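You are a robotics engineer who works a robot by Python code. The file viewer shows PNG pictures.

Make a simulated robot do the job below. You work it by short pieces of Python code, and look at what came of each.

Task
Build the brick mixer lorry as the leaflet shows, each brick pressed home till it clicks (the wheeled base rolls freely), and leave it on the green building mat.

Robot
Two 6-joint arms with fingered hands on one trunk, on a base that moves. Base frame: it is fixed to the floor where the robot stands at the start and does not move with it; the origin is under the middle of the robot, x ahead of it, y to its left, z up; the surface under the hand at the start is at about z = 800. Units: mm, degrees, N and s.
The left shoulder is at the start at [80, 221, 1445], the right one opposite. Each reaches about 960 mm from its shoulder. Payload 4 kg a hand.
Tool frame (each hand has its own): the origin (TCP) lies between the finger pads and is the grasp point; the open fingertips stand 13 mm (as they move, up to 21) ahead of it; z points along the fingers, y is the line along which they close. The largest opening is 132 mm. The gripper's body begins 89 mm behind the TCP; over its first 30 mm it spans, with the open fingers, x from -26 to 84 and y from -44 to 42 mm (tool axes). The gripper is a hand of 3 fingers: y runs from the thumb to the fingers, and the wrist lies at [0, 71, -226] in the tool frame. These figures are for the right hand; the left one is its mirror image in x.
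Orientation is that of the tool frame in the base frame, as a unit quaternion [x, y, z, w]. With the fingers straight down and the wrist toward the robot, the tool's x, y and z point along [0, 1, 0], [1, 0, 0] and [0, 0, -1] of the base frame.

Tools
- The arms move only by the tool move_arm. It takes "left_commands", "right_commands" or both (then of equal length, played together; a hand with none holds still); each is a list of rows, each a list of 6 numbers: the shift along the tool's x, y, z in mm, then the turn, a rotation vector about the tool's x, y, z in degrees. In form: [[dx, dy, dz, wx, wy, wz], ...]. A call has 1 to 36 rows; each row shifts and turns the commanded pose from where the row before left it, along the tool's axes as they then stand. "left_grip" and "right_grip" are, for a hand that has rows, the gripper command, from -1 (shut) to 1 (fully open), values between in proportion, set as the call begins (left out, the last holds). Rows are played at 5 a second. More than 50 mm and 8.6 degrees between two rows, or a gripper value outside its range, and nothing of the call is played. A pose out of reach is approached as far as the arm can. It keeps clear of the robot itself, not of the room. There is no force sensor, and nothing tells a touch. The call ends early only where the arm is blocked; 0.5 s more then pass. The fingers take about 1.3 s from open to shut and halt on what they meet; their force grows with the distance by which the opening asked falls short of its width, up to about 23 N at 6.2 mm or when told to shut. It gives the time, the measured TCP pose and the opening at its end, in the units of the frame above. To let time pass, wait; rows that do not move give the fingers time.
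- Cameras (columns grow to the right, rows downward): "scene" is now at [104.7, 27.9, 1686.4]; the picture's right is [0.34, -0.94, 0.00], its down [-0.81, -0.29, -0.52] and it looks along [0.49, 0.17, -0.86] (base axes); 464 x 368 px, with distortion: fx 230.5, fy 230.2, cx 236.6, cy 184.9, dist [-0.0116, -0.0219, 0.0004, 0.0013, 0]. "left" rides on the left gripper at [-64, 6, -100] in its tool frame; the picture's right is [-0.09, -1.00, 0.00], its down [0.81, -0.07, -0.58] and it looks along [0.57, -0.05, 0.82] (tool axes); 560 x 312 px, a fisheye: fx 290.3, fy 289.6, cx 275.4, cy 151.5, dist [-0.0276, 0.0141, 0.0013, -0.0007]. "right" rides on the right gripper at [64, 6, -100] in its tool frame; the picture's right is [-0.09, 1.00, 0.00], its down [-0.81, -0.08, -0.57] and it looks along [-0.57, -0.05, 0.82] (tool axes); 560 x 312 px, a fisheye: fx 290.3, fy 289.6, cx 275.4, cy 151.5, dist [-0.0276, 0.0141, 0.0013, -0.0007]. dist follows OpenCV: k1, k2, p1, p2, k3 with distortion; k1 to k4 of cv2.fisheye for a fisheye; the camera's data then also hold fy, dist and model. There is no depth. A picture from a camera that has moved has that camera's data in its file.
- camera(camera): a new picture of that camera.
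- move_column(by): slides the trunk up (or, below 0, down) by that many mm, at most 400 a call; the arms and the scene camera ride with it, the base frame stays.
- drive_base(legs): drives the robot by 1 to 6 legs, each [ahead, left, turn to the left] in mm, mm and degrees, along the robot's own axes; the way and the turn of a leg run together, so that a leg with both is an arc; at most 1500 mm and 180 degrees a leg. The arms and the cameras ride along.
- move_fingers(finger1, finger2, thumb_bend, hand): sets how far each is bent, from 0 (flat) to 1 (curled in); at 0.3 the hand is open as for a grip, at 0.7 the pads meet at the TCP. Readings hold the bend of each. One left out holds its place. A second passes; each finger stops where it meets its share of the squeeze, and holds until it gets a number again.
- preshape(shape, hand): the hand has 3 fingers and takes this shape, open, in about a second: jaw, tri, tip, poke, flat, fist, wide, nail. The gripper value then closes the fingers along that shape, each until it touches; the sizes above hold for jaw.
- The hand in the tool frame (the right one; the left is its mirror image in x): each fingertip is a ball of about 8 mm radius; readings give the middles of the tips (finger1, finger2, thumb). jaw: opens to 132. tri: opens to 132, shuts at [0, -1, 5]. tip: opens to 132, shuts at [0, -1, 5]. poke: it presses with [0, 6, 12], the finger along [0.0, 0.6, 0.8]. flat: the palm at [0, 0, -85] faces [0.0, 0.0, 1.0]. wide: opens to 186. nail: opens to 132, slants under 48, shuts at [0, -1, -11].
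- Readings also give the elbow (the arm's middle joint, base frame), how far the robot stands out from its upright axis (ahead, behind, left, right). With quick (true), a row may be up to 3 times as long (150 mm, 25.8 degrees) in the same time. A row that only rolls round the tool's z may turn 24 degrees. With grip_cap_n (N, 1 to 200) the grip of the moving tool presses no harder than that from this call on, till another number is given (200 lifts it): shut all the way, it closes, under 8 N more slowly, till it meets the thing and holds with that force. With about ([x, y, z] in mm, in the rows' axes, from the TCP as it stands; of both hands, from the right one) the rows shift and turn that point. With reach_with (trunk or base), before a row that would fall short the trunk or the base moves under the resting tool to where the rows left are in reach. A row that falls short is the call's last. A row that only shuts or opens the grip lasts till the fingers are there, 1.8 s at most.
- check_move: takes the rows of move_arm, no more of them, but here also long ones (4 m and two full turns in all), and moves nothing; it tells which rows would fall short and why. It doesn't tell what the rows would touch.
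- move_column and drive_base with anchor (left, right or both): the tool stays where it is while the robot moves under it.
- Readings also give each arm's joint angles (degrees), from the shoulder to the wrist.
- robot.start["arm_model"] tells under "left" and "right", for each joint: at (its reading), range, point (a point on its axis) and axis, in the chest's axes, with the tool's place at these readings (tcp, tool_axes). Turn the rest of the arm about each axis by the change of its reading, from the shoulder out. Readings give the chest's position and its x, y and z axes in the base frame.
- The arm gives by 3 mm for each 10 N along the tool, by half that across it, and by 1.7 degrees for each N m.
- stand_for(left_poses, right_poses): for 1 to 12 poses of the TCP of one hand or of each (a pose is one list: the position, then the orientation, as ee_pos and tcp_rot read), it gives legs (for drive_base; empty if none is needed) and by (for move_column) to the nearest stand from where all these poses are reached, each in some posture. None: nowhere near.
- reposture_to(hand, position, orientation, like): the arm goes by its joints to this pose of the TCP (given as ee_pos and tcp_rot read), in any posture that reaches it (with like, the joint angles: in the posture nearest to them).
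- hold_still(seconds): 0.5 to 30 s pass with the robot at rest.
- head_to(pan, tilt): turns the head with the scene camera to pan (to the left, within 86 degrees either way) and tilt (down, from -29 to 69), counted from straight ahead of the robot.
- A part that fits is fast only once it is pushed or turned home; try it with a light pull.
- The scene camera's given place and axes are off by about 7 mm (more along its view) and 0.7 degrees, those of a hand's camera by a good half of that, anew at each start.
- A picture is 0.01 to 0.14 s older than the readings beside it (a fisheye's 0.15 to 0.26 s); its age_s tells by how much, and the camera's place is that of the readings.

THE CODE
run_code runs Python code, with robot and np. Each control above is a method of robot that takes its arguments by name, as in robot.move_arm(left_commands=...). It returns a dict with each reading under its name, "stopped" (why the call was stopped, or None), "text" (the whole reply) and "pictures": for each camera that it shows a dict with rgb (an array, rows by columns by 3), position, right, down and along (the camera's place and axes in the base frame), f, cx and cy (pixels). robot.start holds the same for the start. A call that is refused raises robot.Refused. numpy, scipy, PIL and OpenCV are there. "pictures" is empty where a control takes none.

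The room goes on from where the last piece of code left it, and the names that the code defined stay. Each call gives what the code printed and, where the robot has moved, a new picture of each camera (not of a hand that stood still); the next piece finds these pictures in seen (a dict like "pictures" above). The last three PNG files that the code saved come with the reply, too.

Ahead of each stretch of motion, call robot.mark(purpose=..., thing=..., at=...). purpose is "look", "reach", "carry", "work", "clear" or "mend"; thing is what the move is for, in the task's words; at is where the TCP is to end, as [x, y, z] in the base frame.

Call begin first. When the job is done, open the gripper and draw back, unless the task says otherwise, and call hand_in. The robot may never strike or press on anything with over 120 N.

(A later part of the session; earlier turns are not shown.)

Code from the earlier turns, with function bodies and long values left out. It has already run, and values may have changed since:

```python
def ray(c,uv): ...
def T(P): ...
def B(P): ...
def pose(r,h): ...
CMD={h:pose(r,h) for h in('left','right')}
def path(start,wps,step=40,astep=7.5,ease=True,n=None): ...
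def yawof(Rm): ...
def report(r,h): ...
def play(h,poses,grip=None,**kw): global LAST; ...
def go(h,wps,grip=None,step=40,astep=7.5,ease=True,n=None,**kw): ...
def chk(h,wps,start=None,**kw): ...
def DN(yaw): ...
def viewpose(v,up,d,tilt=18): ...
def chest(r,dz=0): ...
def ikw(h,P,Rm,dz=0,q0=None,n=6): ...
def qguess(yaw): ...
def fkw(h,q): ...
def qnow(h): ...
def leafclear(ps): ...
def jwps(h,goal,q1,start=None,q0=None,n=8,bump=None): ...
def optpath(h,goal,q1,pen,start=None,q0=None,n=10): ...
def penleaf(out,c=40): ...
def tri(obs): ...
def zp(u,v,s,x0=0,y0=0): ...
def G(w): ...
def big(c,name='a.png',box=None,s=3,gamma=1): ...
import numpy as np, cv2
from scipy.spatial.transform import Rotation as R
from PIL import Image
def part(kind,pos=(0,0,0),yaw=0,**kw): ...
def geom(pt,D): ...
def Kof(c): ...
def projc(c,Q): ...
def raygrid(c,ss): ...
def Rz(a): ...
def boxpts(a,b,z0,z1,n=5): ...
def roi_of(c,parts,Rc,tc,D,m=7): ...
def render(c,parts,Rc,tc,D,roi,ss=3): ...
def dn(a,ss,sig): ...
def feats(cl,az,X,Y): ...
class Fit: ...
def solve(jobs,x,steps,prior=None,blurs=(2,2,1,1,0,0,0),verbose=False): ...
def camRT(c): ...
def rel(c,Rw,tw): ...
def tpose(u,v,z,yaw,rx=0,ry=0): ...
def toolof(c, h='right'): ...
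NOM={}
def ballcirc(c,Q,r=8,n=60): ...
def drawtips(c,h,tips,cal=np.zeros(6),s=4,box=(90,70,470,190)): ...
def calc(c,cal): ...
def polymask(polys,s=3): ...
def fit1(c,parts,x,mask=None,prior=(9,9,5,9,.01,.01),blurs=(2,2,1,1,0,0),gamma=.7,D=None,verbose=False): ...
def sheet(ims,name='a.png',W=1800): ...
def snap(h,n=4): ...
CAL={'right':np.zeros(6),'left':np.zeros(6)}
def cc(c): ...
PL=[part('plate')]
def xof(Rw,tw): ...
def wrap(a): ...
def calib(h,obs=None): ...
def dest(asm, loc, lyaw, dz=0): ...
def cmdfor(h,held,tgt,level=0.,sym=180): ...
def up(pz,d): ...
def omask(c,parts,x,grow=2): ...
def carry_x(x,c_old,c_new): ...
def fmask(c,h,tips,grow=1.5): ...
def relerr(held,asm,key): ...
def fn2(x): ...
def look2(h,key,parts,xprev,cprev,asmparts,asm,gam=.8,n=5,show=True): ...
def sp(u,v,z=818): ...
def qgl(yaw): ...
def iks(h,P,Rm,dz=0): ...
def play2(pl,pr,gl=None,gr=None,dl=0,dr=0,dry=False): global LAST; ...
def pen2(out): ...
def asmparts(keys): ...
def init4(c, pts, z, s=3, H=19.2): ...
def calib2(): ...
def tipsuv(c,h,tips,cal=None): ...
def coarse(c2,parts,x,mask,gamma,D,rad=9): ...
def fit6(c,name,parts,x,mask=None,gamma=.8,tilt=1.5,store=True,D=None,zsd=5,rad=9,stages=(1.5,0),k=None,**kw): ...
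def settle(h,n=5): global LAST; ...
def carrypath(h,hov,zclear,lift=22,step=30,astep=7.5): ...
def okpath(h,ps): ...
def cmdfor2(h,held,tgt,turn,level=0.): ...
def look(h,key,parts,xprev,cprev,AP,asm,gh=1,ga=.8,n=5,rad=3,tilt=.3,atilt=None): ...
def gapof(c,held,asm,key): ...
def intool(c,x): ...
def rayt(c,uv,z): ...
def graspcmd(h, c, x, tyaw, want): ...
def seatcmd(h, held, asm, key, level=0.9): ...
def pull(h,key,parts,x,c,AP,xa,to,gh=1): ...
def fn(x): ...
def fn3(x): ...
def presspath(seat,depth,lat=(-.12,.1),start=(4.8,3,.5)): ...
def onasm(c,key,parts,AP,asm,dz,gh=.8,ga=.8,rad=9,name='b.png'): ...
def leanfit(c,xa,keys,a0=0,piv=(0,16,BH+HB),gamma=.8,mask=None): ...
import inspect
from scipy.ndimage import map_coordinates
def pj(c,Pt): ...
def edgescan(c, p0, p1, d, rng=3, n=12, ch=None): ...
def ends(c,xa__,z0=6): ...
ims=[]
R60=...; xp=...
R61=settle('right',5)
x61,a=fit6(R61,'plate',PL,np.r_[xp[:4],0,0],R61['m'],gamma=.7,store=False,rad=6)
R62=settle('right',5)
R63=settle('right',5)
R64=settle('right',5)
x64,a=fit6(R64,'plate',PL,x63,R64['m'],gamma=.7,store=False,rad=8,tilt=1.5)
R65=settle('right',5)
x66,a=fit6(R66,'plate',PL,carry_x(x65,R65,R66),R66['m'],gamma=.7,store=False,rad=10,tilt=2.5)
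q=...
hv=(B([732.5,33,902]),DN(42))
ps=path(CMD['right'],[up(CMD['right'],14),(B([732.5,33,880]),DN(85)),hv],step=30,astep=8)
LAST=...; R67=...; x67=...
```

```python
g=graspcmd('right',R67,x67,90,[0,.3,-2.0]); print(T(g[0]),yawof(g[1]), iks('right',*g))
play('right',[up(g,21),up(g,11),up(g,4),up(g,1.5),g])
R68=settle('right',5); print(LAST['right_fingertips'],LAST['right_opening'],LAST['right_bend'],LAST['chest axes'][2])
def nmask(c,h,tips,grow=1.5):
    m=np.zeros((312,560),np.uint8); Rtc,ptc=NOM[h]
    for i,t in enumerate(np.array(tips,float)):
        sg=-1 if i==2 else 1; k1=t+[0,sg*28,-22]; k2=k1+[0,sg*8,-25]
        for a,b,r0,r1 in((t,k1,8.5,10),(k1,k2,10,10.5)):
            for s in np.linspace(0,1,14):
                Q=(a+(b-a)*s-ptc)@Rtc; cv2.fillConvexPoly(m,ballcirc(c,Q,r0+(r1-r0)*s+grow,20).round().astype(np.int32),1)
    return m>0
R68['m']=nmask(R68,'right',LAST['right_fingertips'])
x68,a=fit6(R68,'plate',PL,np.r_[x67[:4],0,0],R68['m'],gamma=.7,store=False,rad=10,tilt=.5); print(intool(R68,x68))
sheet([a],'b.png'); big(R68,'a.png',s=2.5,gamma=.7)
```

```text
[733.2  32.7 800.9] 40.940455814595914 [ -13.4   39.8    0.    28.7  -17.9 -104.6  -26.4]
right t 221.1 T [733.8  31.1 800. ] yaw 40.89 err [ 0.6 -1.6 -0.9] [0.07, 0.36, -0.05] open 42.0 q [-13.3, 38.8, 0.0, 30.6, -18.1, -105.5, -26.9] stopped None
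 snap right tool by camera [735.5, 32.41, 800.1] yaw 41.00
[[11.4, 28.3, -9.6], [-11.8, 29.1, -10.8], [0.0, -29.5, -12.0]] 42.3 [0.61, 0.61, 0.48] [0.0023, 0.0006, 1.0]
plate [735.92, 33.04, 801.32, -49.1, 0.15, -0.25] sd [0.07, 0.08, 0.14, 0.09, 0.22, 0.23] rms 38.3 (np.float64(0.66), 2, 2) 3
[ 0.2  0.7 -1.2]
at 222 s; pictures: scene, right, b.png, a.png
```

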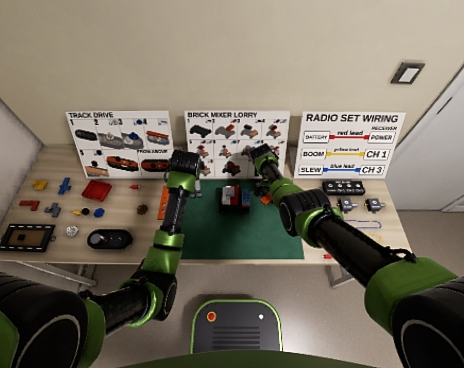

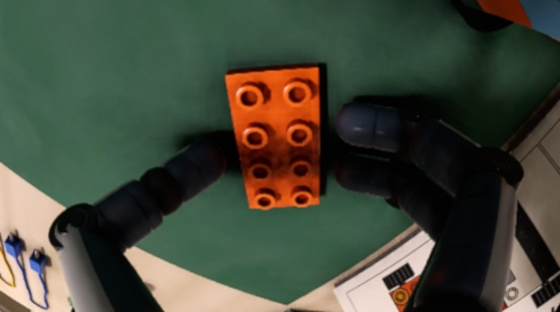

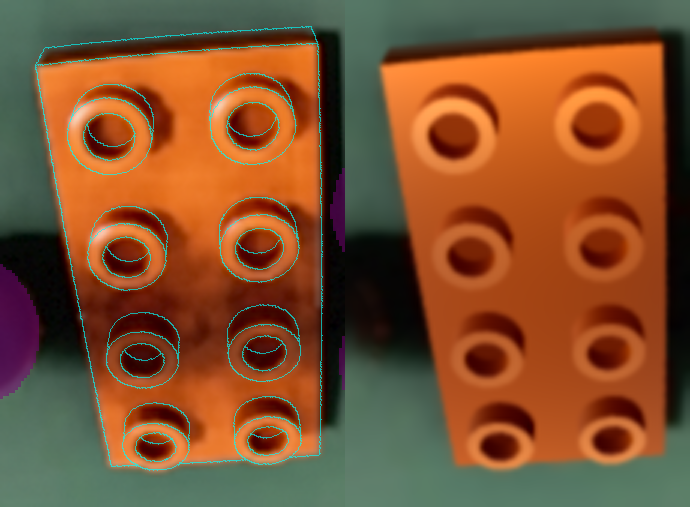

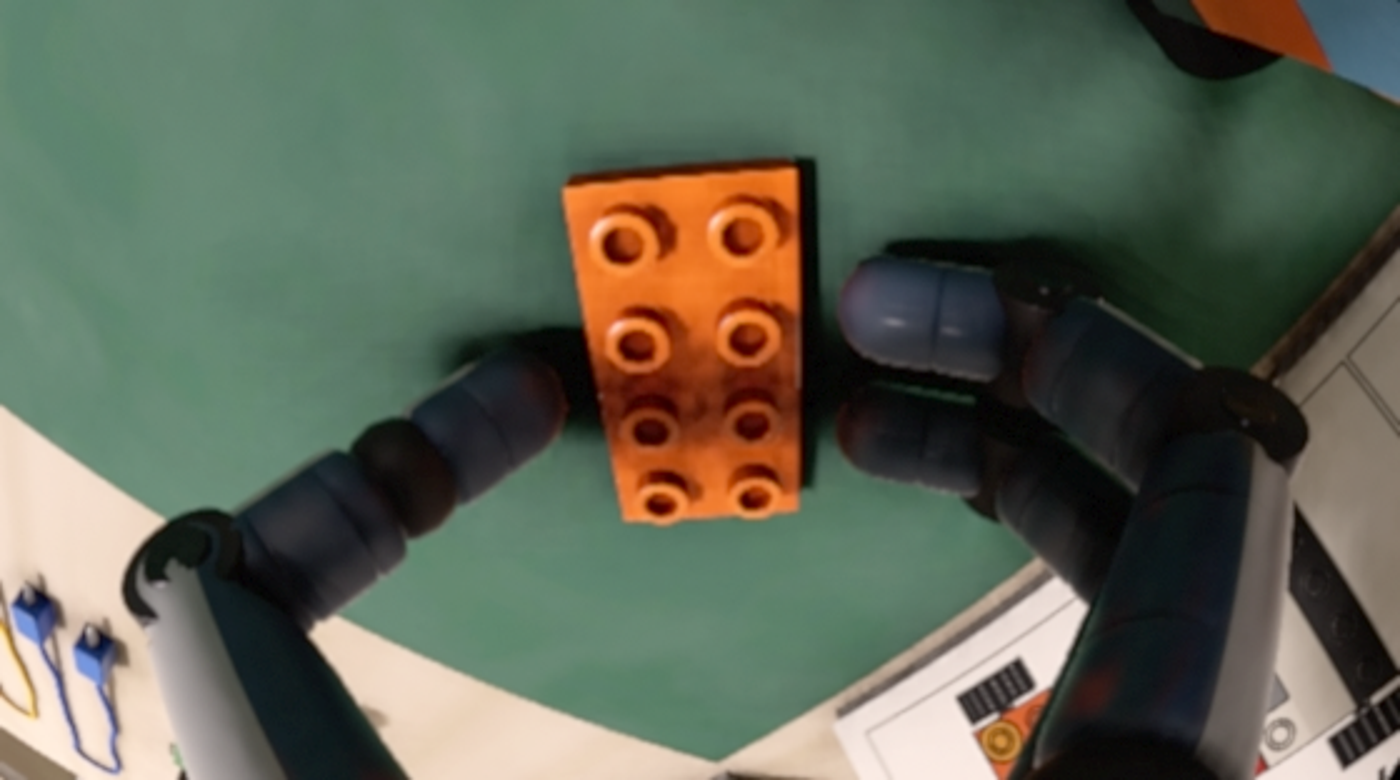

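```python
play('right',[up(CMD['right'],-1.2)])
play('right',[CMD['right']],grip=-1,grip_cap_n=5)
R69=settle('right',5); print(LAST['right_fingertips'],LAST['right_opening'],LAST['right_bend'],LAST['chest axes'][2])
R69['m']=nmask(R69,'right',LAST['right_fingertips'])
x69,a=fit6(R69,'plate',PL,x68,R69['m'],gamma=.7,store=False,rad=10,tilt=3); print(intool(R69,x69))
sheet([a],'b.png'); big(R69,'a.png',s=2.5,gamma=.7)
```

```text
right t 222.2 T [733.9  31.2 799.8] yaw 41.11 err [ 0.8 -1.6  0.1] [-0.19, 0.37, 0.17] open 42.4 q [-13.3, 39.2, 0.0, 29.9, -18.1, -105.2, -26.8] stopped None
right t 223.0 T [733.7  31.1 799.8] yaw 41.00 err [ 0.5 -1.6  0.1] [-0.13, 0.47, 0.06] open 27.5 q [-13.3, 39.3, 0.0, 29.7, -18.1, -105.2, -26.7] stopped None
 snap right tool by camera [734.63, 32.13, 798.58] yaw 40.86
[[12.4, 19.4, -11.3], [-11.3, 19.1, -12.2], [0.0, -23.8, -14.0]] 28.7 [0.69, 0.69, 0.48] [0.0024, 0.0006, 1.0]
plate [733.55, 31.06, 800.41, -48.52, -0.04, 0.16] sd [0.08, 0.1, 0.14, 0.1, 0.28, 0.28] rms 39.4 (np.float64(0.55), -9, 0) 9
[-0.1 -1.5 -1.8]
at 224 s; pictures: scene, right, b.png, a.png
```

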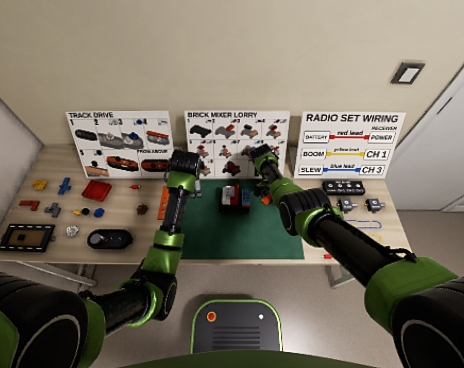

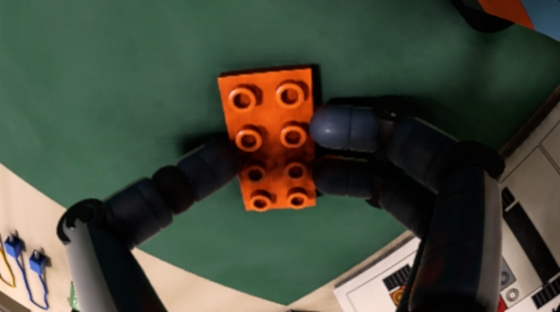

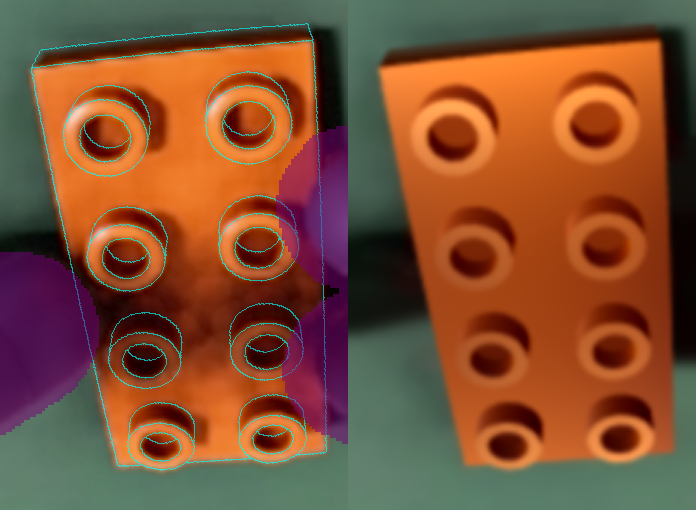

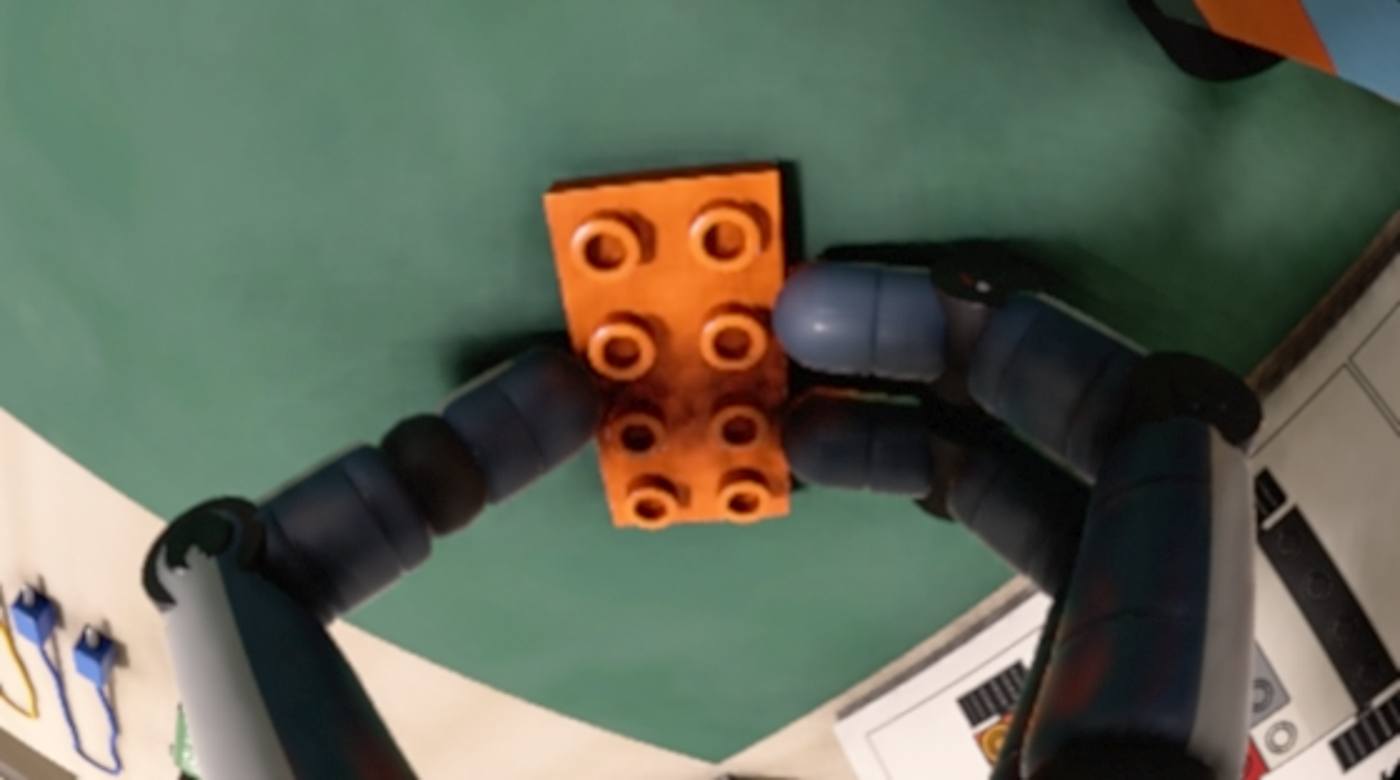

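```python
play('right',[up(CMD['right'],-2),up(CMD['right'],-4)])
R70=settle('right',5); print(LAST['right_fingertips'],LAST['right_opening'],LAST['right_bend'],LAST['chest axes'][2])
R70['m']=nmask(R70,'right',LAST['right_fingertips'])
x70,a=fit6(R70,'plate',PL,x69,R70['m'],gamma=.7,store=False,rad=10,tilt=3); print(intool(R70,x70))
sheet([a],'b.png'); big(R70,'a.png',s=2.5,gamma=.5)
```

```text
right t 224.3 T [733.6  31.4 798.2] yaw 40.89 err [ 0.4 -1.3  2.5] [-0.19, 0.37, -0.05] open 27.7 q [-13.3, 40.0, 0.0, 28.0, -18.0, -104.2, -26.4] stopped None
 snap right tool by camera [735.65, 31.92, 798.95] yaw 40.87
[[12.4, 19.4, -11.3], [-12.0, 18.9, -10.7], [0.0, -23.8, -14.0]] 27.8 [0.69, 0.69, 0.48] [0.0013, 0.0005, 1.0]
plate [734.48, 30.88, 801.45, -48.41, 0.2, -0.26] sd [0.08, 0.1, 0.16, 0.1, 0.27, 0.29] rms 39.8 (np.float64(0.73), 1, 3) 5
[-0.  -1.6 -2.5]
at 225 s; pictures: scene, b.png, a.png
```

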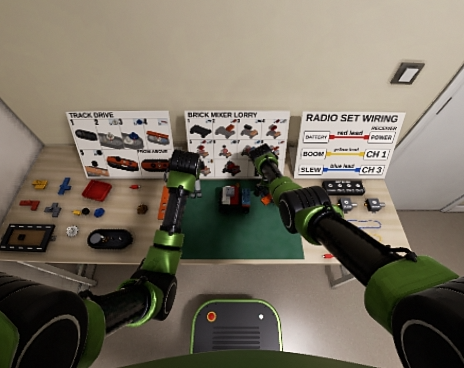

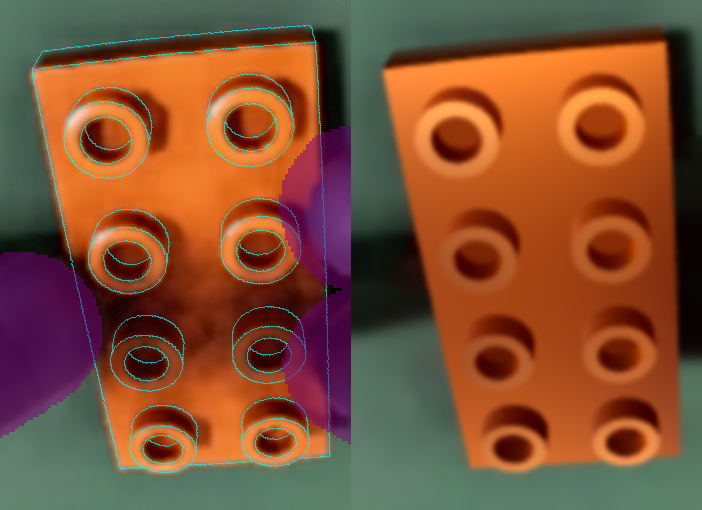

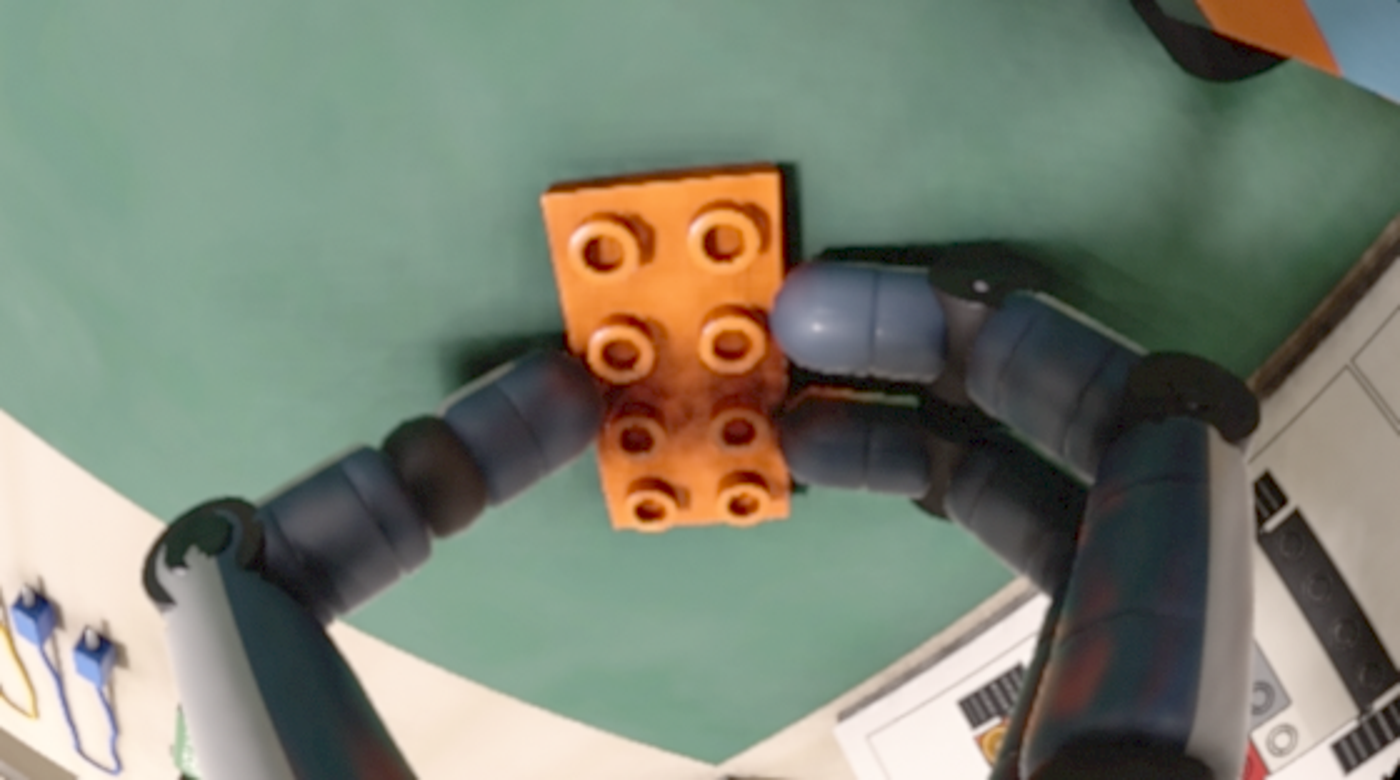

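```python
c1=CMD['right']; play('right',[up(c1,6),up(c1,14),up(c1,22)])
R71=settle('right',5); print(LAST['right_fingertips'],LAST['right_opening'],LAST['right_bend'],LAST['chest axes'][2])
R71['m']=nmask(R71,'right',LAST['right_fingertips'])
x71,a=fit6(R71,'plate',PL,carry_x(x70,R70,R71),R71['m'],gamma=.7,store=False,rad=10,tilt=4); print(intool(R71,x71))
sheet([a],'b.png'); big(R71,'a.png',s=2.5,gamma=.6)
```

```text
right t 226.1 T [733.3  32.2 815.1] yaw 41.00 err [ 0.1 -0.5 -2.6] [0.17, 0.3, 0.06] open 14.9 q [-13.3, 36.0, 0.0, 38.6, -18.5, -110.2, -28.6] stopped None
 snap right tool by camera [735.36, 32.13, 814.44] yaw 41.00
[[12.1, 7.2, -9.8], [-11.8, 7.1, -11.4], [-0.2, -10.9, -12.4]] 0.1 [0.75, 0.75, 0.57] [0.0027, 0.0007, 1.0]
plate [734.99, 31.27, 805.79, -46.95, -0.45, -6.62] sd [0.07, 0.08, 0.18, 0.12, 0.28, 0.35] rms 33.3 (np.float64(0.2), -1, -10) 14
[-0.4 -0.8  8.7]
at 227 s; pictures: scene, right, b.png, a.png
```

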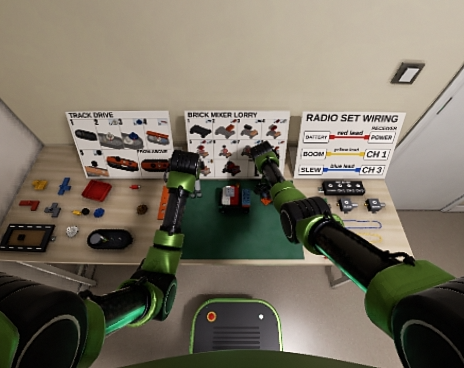

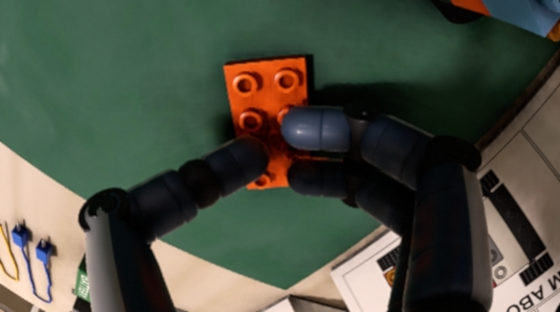

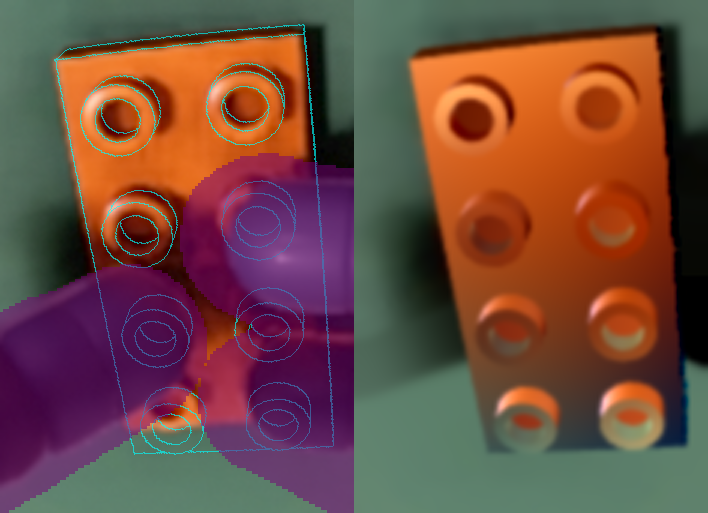

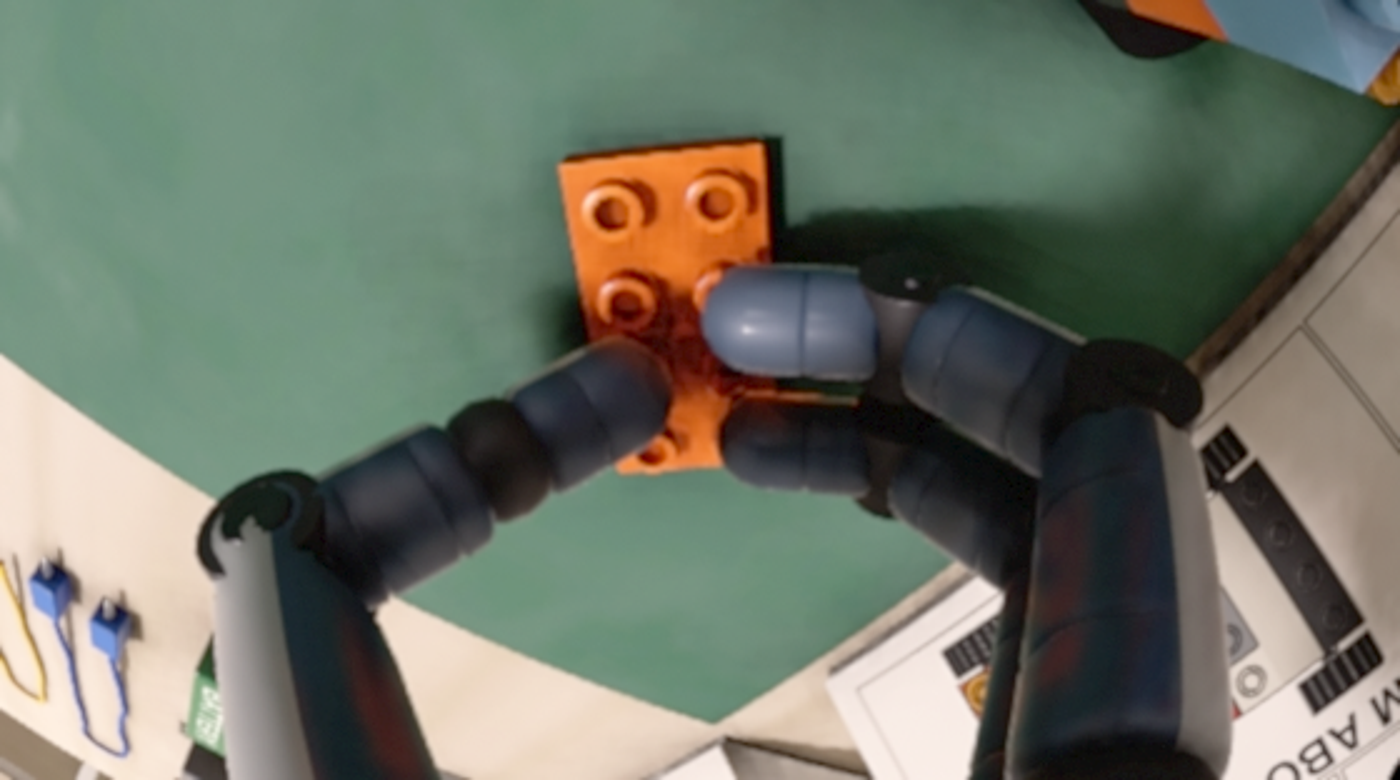

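```python
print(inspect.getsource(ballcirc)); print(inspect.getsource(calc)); print(CAL); print(NOM['right']); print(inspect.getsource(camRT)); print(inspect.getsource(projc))
ims=[]
for c in (R61,R64,R65,R68,R70):
    a=c['rgb'][70:220,140:440]; a=(255*(a/255.)**.5).astype(np.uint8); ims.append(np.array(Image.fromarray(a).resize((900,450),Image.BICUBIC)))
sheet(ims,'a.png')
```

```text
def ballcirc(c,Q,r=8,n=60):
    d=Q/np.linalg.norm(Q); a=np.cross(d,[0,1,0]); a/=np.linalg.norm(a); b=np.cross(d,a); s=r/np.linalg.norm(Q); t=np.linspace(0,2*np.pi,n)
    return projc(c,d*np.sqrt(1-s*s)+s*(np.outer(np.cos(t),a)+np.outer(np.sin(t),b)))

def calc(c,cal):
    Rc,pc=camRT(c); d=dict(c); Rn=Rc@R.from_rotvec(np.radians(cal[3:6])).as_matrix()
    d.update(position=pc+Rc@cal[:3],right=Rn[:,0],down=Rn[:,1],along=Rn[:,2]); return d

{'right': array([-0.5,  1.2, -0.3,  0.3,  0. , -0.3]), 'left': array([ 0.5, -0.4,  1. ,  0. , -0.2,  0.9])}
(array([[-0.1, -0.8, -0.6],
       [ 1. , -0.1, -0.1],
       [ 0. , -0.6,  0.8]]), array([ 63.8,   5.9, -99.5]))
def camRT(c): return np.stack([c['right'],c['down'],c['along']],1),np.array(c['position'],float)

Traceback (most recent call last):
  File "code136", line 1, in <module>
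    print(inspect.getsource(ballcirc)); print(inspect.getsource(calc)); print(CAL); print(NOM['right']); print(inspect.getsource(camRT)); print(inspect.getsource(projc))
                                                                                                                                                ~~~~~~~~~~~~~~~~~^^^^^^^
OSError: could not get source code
at 227 s; pictures: none, as the robot has not moved
```

```python
from scipy.optimize import least_squares
data=[(R61,[[12.8,43.9,5.4],[-12.1,44.9,5.6],[-0.4,-45.9,4.1]],x61),(R64,[[12.5,42.7,5.1],[-11.9,42.8,5.1],[0.3,-43.3,4.1]],x64),(R68,[[11.4,28.3,-9.6],[-11.8,29.1,-10.8],[0,-29.5,-12]],x68),(R67,[[12,29,-10.2],[-12,29,-10.2],[0,-29.5,-12]],x67),(R60,[[12,47,5.5],[-12,47,5.5],[0,-48,4.1]],xp)]
Rtc,ptc=NOM['right']; ims=[]
for c,tips,x in data:
    I=c['rgb'].astype(float); L=np.log(I+4); F_=L[...,2]-L[...,1]
    S=4; vis=np.array(Image.fromarray((255*(c['rgb']/255.)**.5).astype(np.uint8)).resize((560*S,312*S),Image.BICUBIC))
    c2=cc(c); Rc,pc=camRT(c2); P,Rt=toolof(c,'right'); Rh,th=tpose(*x)
    for i,t in enumerate(np.array(tips)):
        Q=(t-ptc)@Rtc; ctr=projc(c,Q[None])[0]; circ=ballcirc(c,Q,8.3,40); r0=np.linalg.norm(circ-ctr,axis=1).mean()
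        a0=(-35 if i==2 else 200) if t[2]>0 else (-35 if i==2 else 180)
        pts=[]
        for a in np.radians(a0+np.linspace(-85,85,25)):
            rs=np.linspace(r0-6,r0+6,49); u=ctr[0]+rs*np.cos(a); v=ctr[1]+rs*np.sin(a)
            pr=np.stack([map_coordinates(I[...,k],[v,u],order=3) for k in range(3)],1); f=pr[:,1]-.5*(pr[:,0]+pr[:,2])*0-pr[:,2]
            g_=np.gradient(gaussian_filter1d(f,2)) if 'gaussian_filter1d' in globals() else np.gradient(np.convolve(f,np.ones(5)/5,'same'))
            g_[:3]=0; g_[-3:]=0; k=g_.argmax()
            if g_[k]>.6: pts.append((u[k],v[k]))
        if len(pts)<10: continue
        pts=np.array(pts); d=ray(c2,pts); d/=np.linalg.norm(d,axis=1)[:,None]
        r_=8 if i<2 else 9
        def res(p): 
            w=P+Rt@p-pc; return np.linalg.norm(np.cross(d,w),axis=1)-r_
        s=least_squares(res,t,loss='soft_l1',f_scale=.2); 
        def res2(p):
            w=P+Rt@np.array([np.sign(t[0])*12 if i<2 else 0,p[0],p[1]])-pc; return np.linalg.norm(np.cross(d,w),axis=1)-p[2]
        s2=least_squares(res2,[t[1],t[2],8],loss='soft_l1',f_scale=.2)
        w=P+Rt@np.array([np.sign(t[0])*12 if i<2 else 0,*s2.x[:2]])
        print(i,t,'n',len(pts),'free',np.round(s.x,1),'x fixed (y,z,r)',np.round(s2.x,2),'over plate bottom %.1f'%(w[2]-th[2]))
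        for p_ in pts: cv2.circle(vis,tuple(((p_+.5)*S-.5).round().astype(int).tolist()),2,(255,255,0),-1)
    ims.append(vis[70*S:220*S,140*S:440*S][::1,::1]); print()
sheet([np.array(Image.fromarray(a).resize((900,450))) for a in ims],'a.png')
```

```text
0 [12.8 43.9  5.4] n 21 free [  57.1    8.9 -104.4] x fixed (y,z,r) [43.6  5.4  6.6] over plate bottom 9.7
1 [-12.1  44.9   5.6] n 25 free [-18.9  49.5  15.5] x fixed (y,z,r) [45.7  5.7  7.3] over plate bottom 9.5
2 [ -0.4 -45.9   4.1] n 24 free [ -3.7 -47.7   9.6] x fixed (y,z,r) [-44.7   3.6   8.4] over plate bottom 11.1

0 [12.5 42.7  5.1] n 25 free [ 4.9 44.2 21.1] x fixed (y,z,r) [38.9  6.2  6.5] over plate bottom 8.6
1 [-11.9  42.8   5.1] n 25 free [-11.7  43.9   4.3] x fixed (y,z,r) [43.1  5.7  7.2] over plate bottom 9.2
2 [  0.3 -43.3   4.1] n 23 free [ -4.6 -44.9  11.4] x fixed (y,z,r) [-41.5   3.8   8.4] over plate bottom 10.5


2 [  0.  -29.5 -12. ] n 12 free [  60.2   -2.  -104.8] x fixed (y,z,r) [-33.5  -8.9   8.6] over plate bottom 36.9

0 [12.  47.   5.5] n 25 free [ 9.8 48.6  7.4] x fixed (y,z,r) [46.8  2.9  7.6] over plate bottom 59.0
1 [-12.   47.    5.5] n 25 free [-13.   49.2   6.7] x fixed (y,z,r) [48.5  5.2  7.8] over plate bottom 56.7
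2 [  0.  -48.    4.1] n 25 free [  0.5 -46.2   1.3] x fixed (y,z,r) [-46.6   2.    9.1] over plate bottom 59.5
at 227 s; pictures: a.png
```

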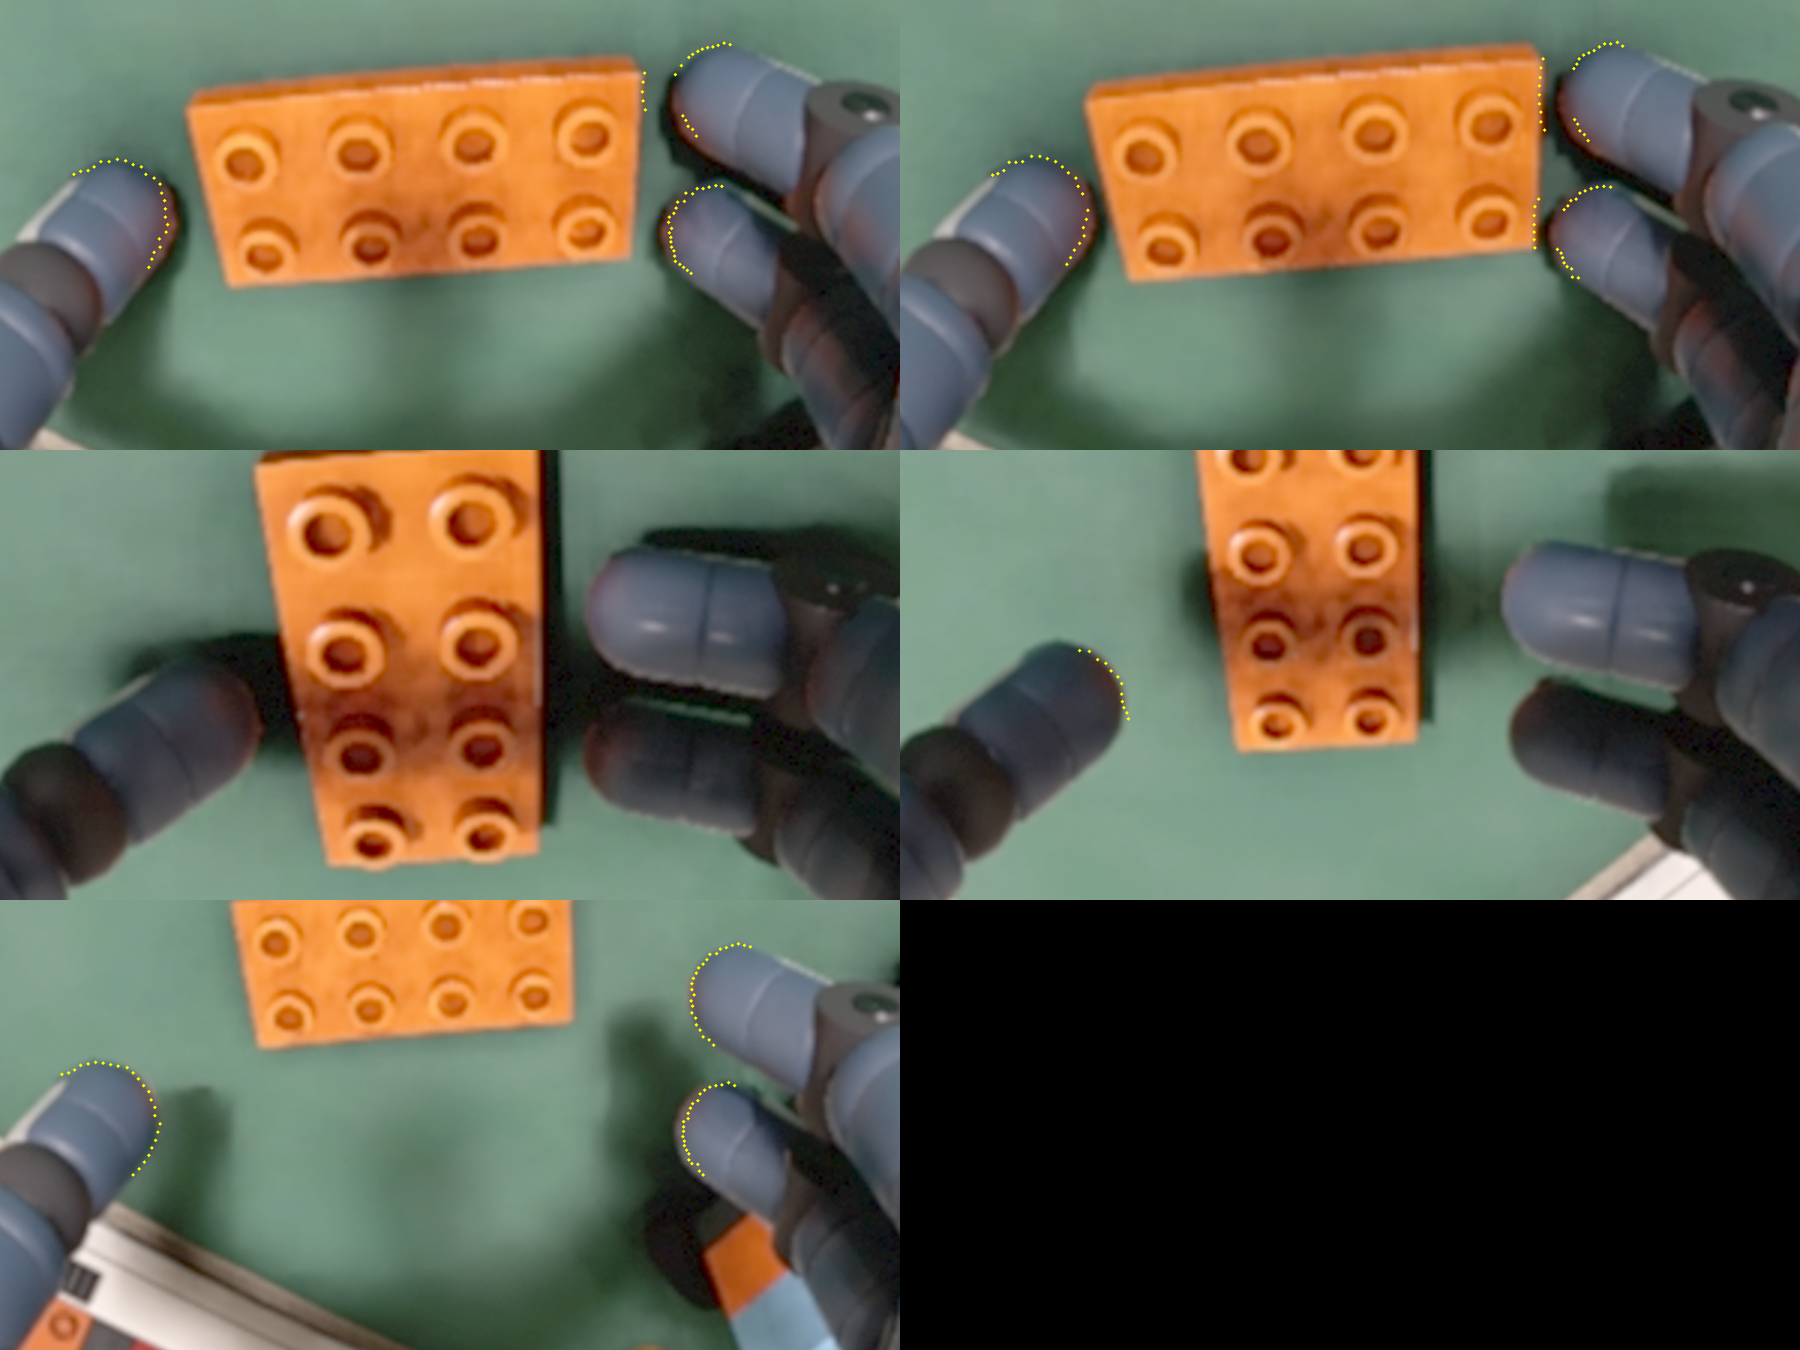

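```python
Rn=snap('right',14)
def zm(c,box,s=10,g=.45):
    a=c['rgb'][box[1]:box[3],box[0]:box[2]].astype(float); a=(255*np.clip(a/max(np.percentile(a,97),1),0,1)**g).astype(np.uint8)
    return np.array(Image.fromarray(a).resize((a.shape[1]*s,a.shape[0]*s),Image.LANCZOS))
sheet([zm(R67,(330,90,420,200),8),zm(R67,(135,120,225,230),8)],'a.png')
sheet([zm(R68,(320,90,410,200),8),zm(R68,(150,120,240,230),8)],'b.png')
sheet([zm(R60,(355,75,445,185),8),zm(R60,(120,110,210,220),8)],'c.png')
```

```text
snap right tool by camera [735.36, 32.13, 814.44] yaw 41.00
at 227 s; pictures: a.png, b.png, c.png
```

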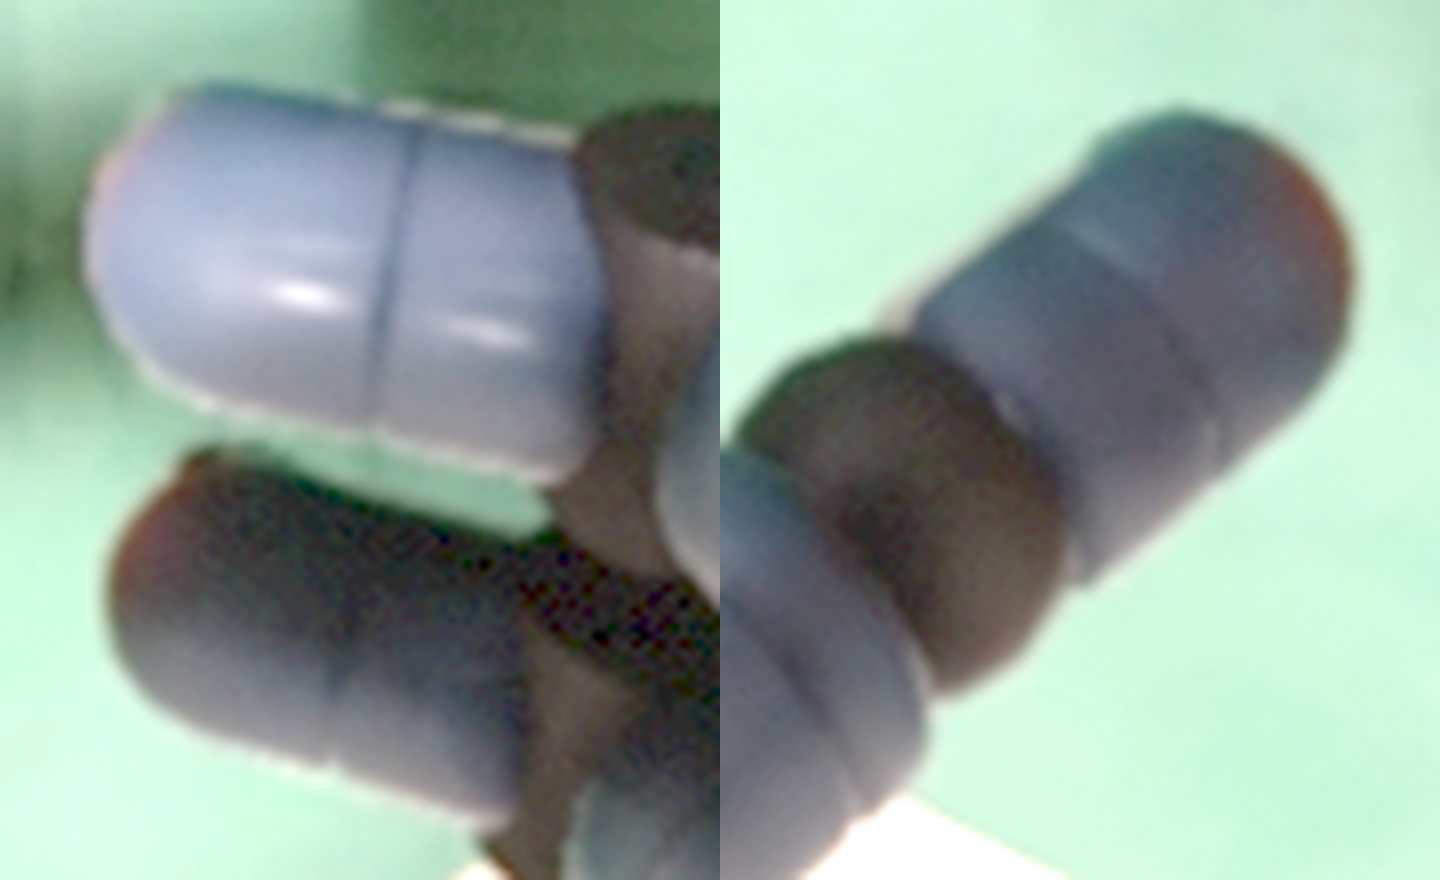

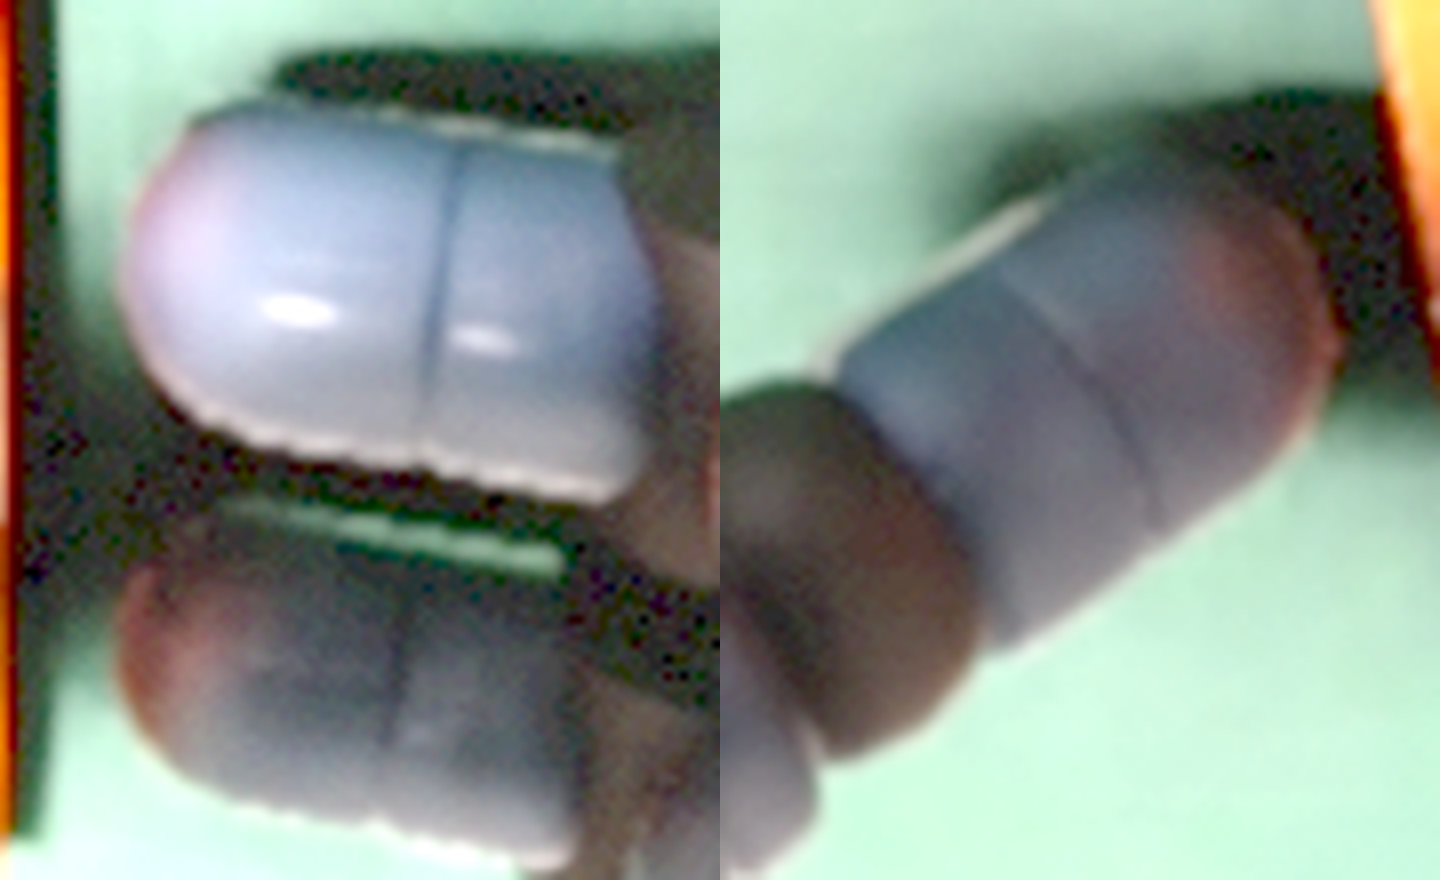

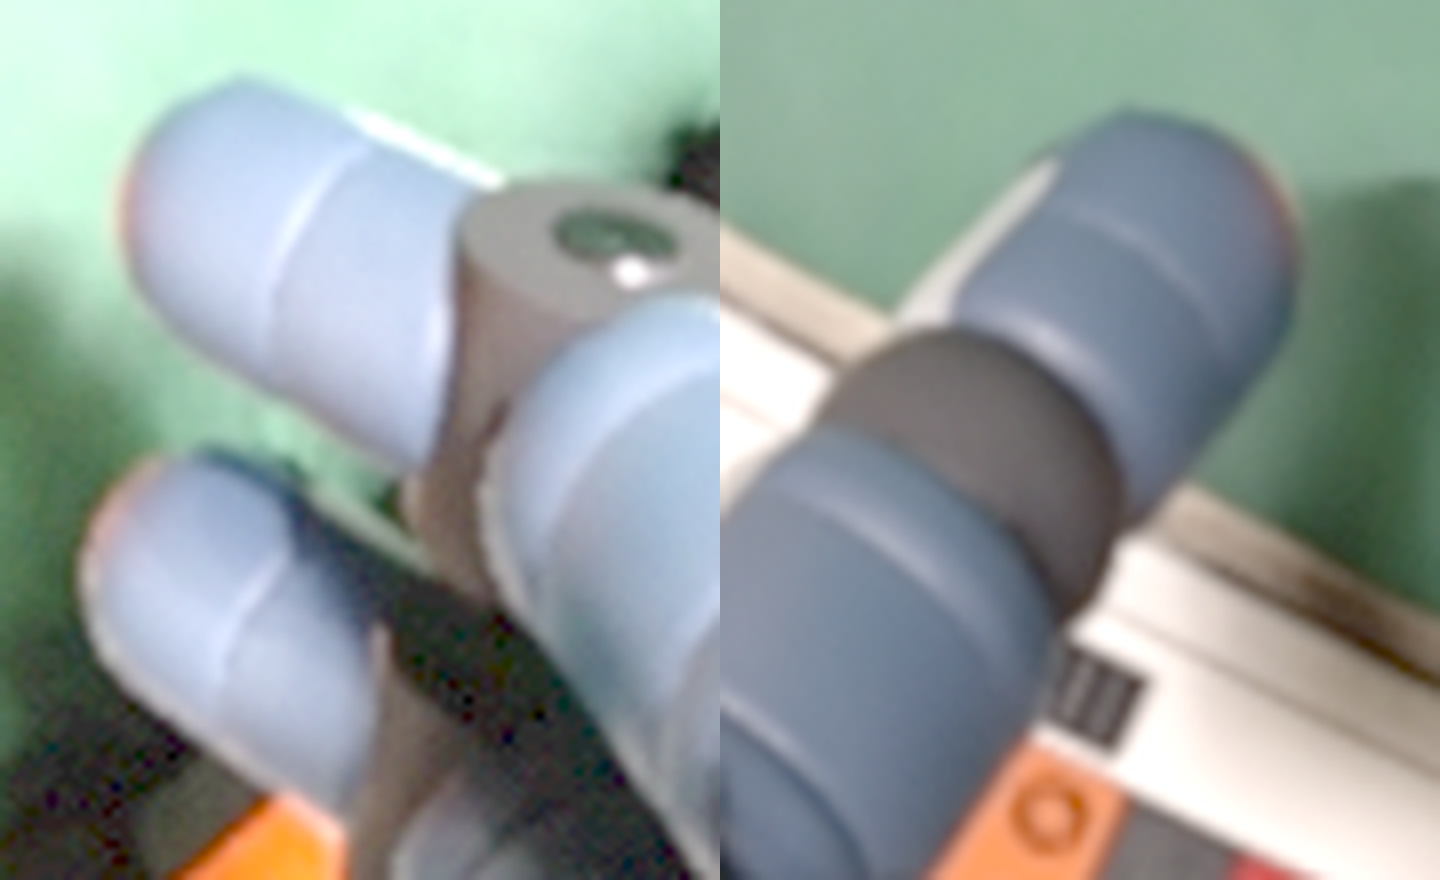

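```python
def onx(c,uv,x):
    P,Rt=toolof(c,'right'); c2=cc(c); o=Rt.T@(c2['position']-P); d=Rt.T@ray(c2,uv)[0]; return o+d*(x-o[0])/d[0]
for nm,c,uv,tip in (('jaw77',R60,(1080,263),(47,5.5)),('jaw60',R62,(1036,262),(37.5,4.9)),('jaw23',R63,(945,255),(19,4.9)),('nail42',R68,(1045,291),(28.7,-10.2)),('nail28',R70,(981,285),(19.2,-11.2)),('nail0',R71,(910,283),(7.2,-10.5))):
    for xx in (20,21.5):
        q=onx(c,[zp(*uv,2.5)],xx); d=q[1:]-tip; print(nm,xx,np.round(q,1),'len %.1f slant %.0f'%(np.linalg.norm(d),np.degrees(np.arctan2(d[0],-d[1]))))
for xx in (15,17,19):
    print('corner jaw f1',np.round(onx(R60,[zp(243,76,8,355,75)],xx),1),' nail f1',np.round(onx(R67,[zp(195,88,8,330,90)],xx),1),' nail f2',np.round(onx(R67,[zp(195,455,8,330,90)],xx-24),1))
```

```text
jaw77 20 [ 20.   56.9 -15.9] len 23.6 slant 25
jaw77 21.5 [ 21.5  55.1 -18.8] len 25.7 slant 18
jaw60 20 [ 20.   49.9 -15.2] len 23.6 slant 32
jaw60 21.5 [ 21.5  48.3 -18.2] len 25.5 slant 25
jaw23 20 [ 20.   36.9 -12.1] len 24.7 slant 47
jaw23 21.5 [ 21.5  35.8 -15.2] len 26.2 slant 40
nail42 20 [ 20.   47.5 -23.7] len 23.1 slant 54
nail42 21.5 [ 21.5  46.  -26.4] len 23.7 slant 47
nail28 20 [ 20.   39.  -21.4] len 22.3 slant 63
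nail28 21.5 [ 21.5  37.9 -24.1] len 22.7 slant 55
nail0 20 [ 20.   29.6 -19.9] len 24.3 slant 67
nail0 21.5 [ 21.5  28.8 -22.7] len 24.8 slant 60
corner jaw f1 [15.  49.9 16.1]  nail f1 [15.  31.3  0.1]  nail f2 [-9.  33.4  3.4]
corner jaw f1 [17.  48.  11.3]  nail f1 [17.  30.2 -4.1]  nail f2 [-7.  32.6  0.6]
corner jaw f1 [19.  46.2  6.4]  nail f1 [19.  29.2 -8.3]  nail f2 [-5.  31.8 -2.3]
at 227 s; pictures: none, as the robot has not moved
```

```python
play('right',[CMD['right']],grip=G(37),grip_cap_n=8)
R72=settle('right',5); print(LAST['right_fingertips'],LAST['right_opening'])
R72['m']=nmask(R72,'right',LAST['right_fingertips'])
x72,a=fit6(R72,'plate',PL,np.r_[x70[:4],0,0],R72['m'],gamma=.7,store=False,rad=8,tilt=.5); print(intool(R72,x72))
g=graspcmd('right',R72,x72,90,[0,.3,-3.2]); g=(g[0],g[1]@R.from_rotvec([np.radians(-3),0,0]).as_matrix()); print(T(g[0]),yawof(g[1]),iks('right',*g),T(c1[0]))
sheet([a],'b.png')
```

```text
right t 227.5 T [733.3  32.1 815. ] yaw 41.00 err [ 0.1 -0.6 -2.7] [0.17, 0.3, 0.06] open 36.0 q [-13.3, 36.0, 0.0, 38.6, -18.5, -110.2, -28.6] stopped None
 snap right tool by camera [735.46, 32.11, 814.24] yaw 41.00
[[12.5, 26.0, -9.7], [-12.3, 26.2, -10.5], [-0.1, -28.4, -12.9]] 36.3
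plate [734.35, 30.22, 800.75, -48.31, 0.22, -0.21] sd [0.08, 0.1, 0.18, 0.1, 0.26, 0.28] rms 38.4 (np.float64(0.69), -2, 0) 6
[-0.7 -2.1 13.5]
[731.8  30.6 801. ] 41.628105468984145 [ -12.9   34.4    0.    39.   -17.6 -106.2  -28.7] [733.2  32.7 795.7]
at 228 s; pictures: scene, right, b.png
```

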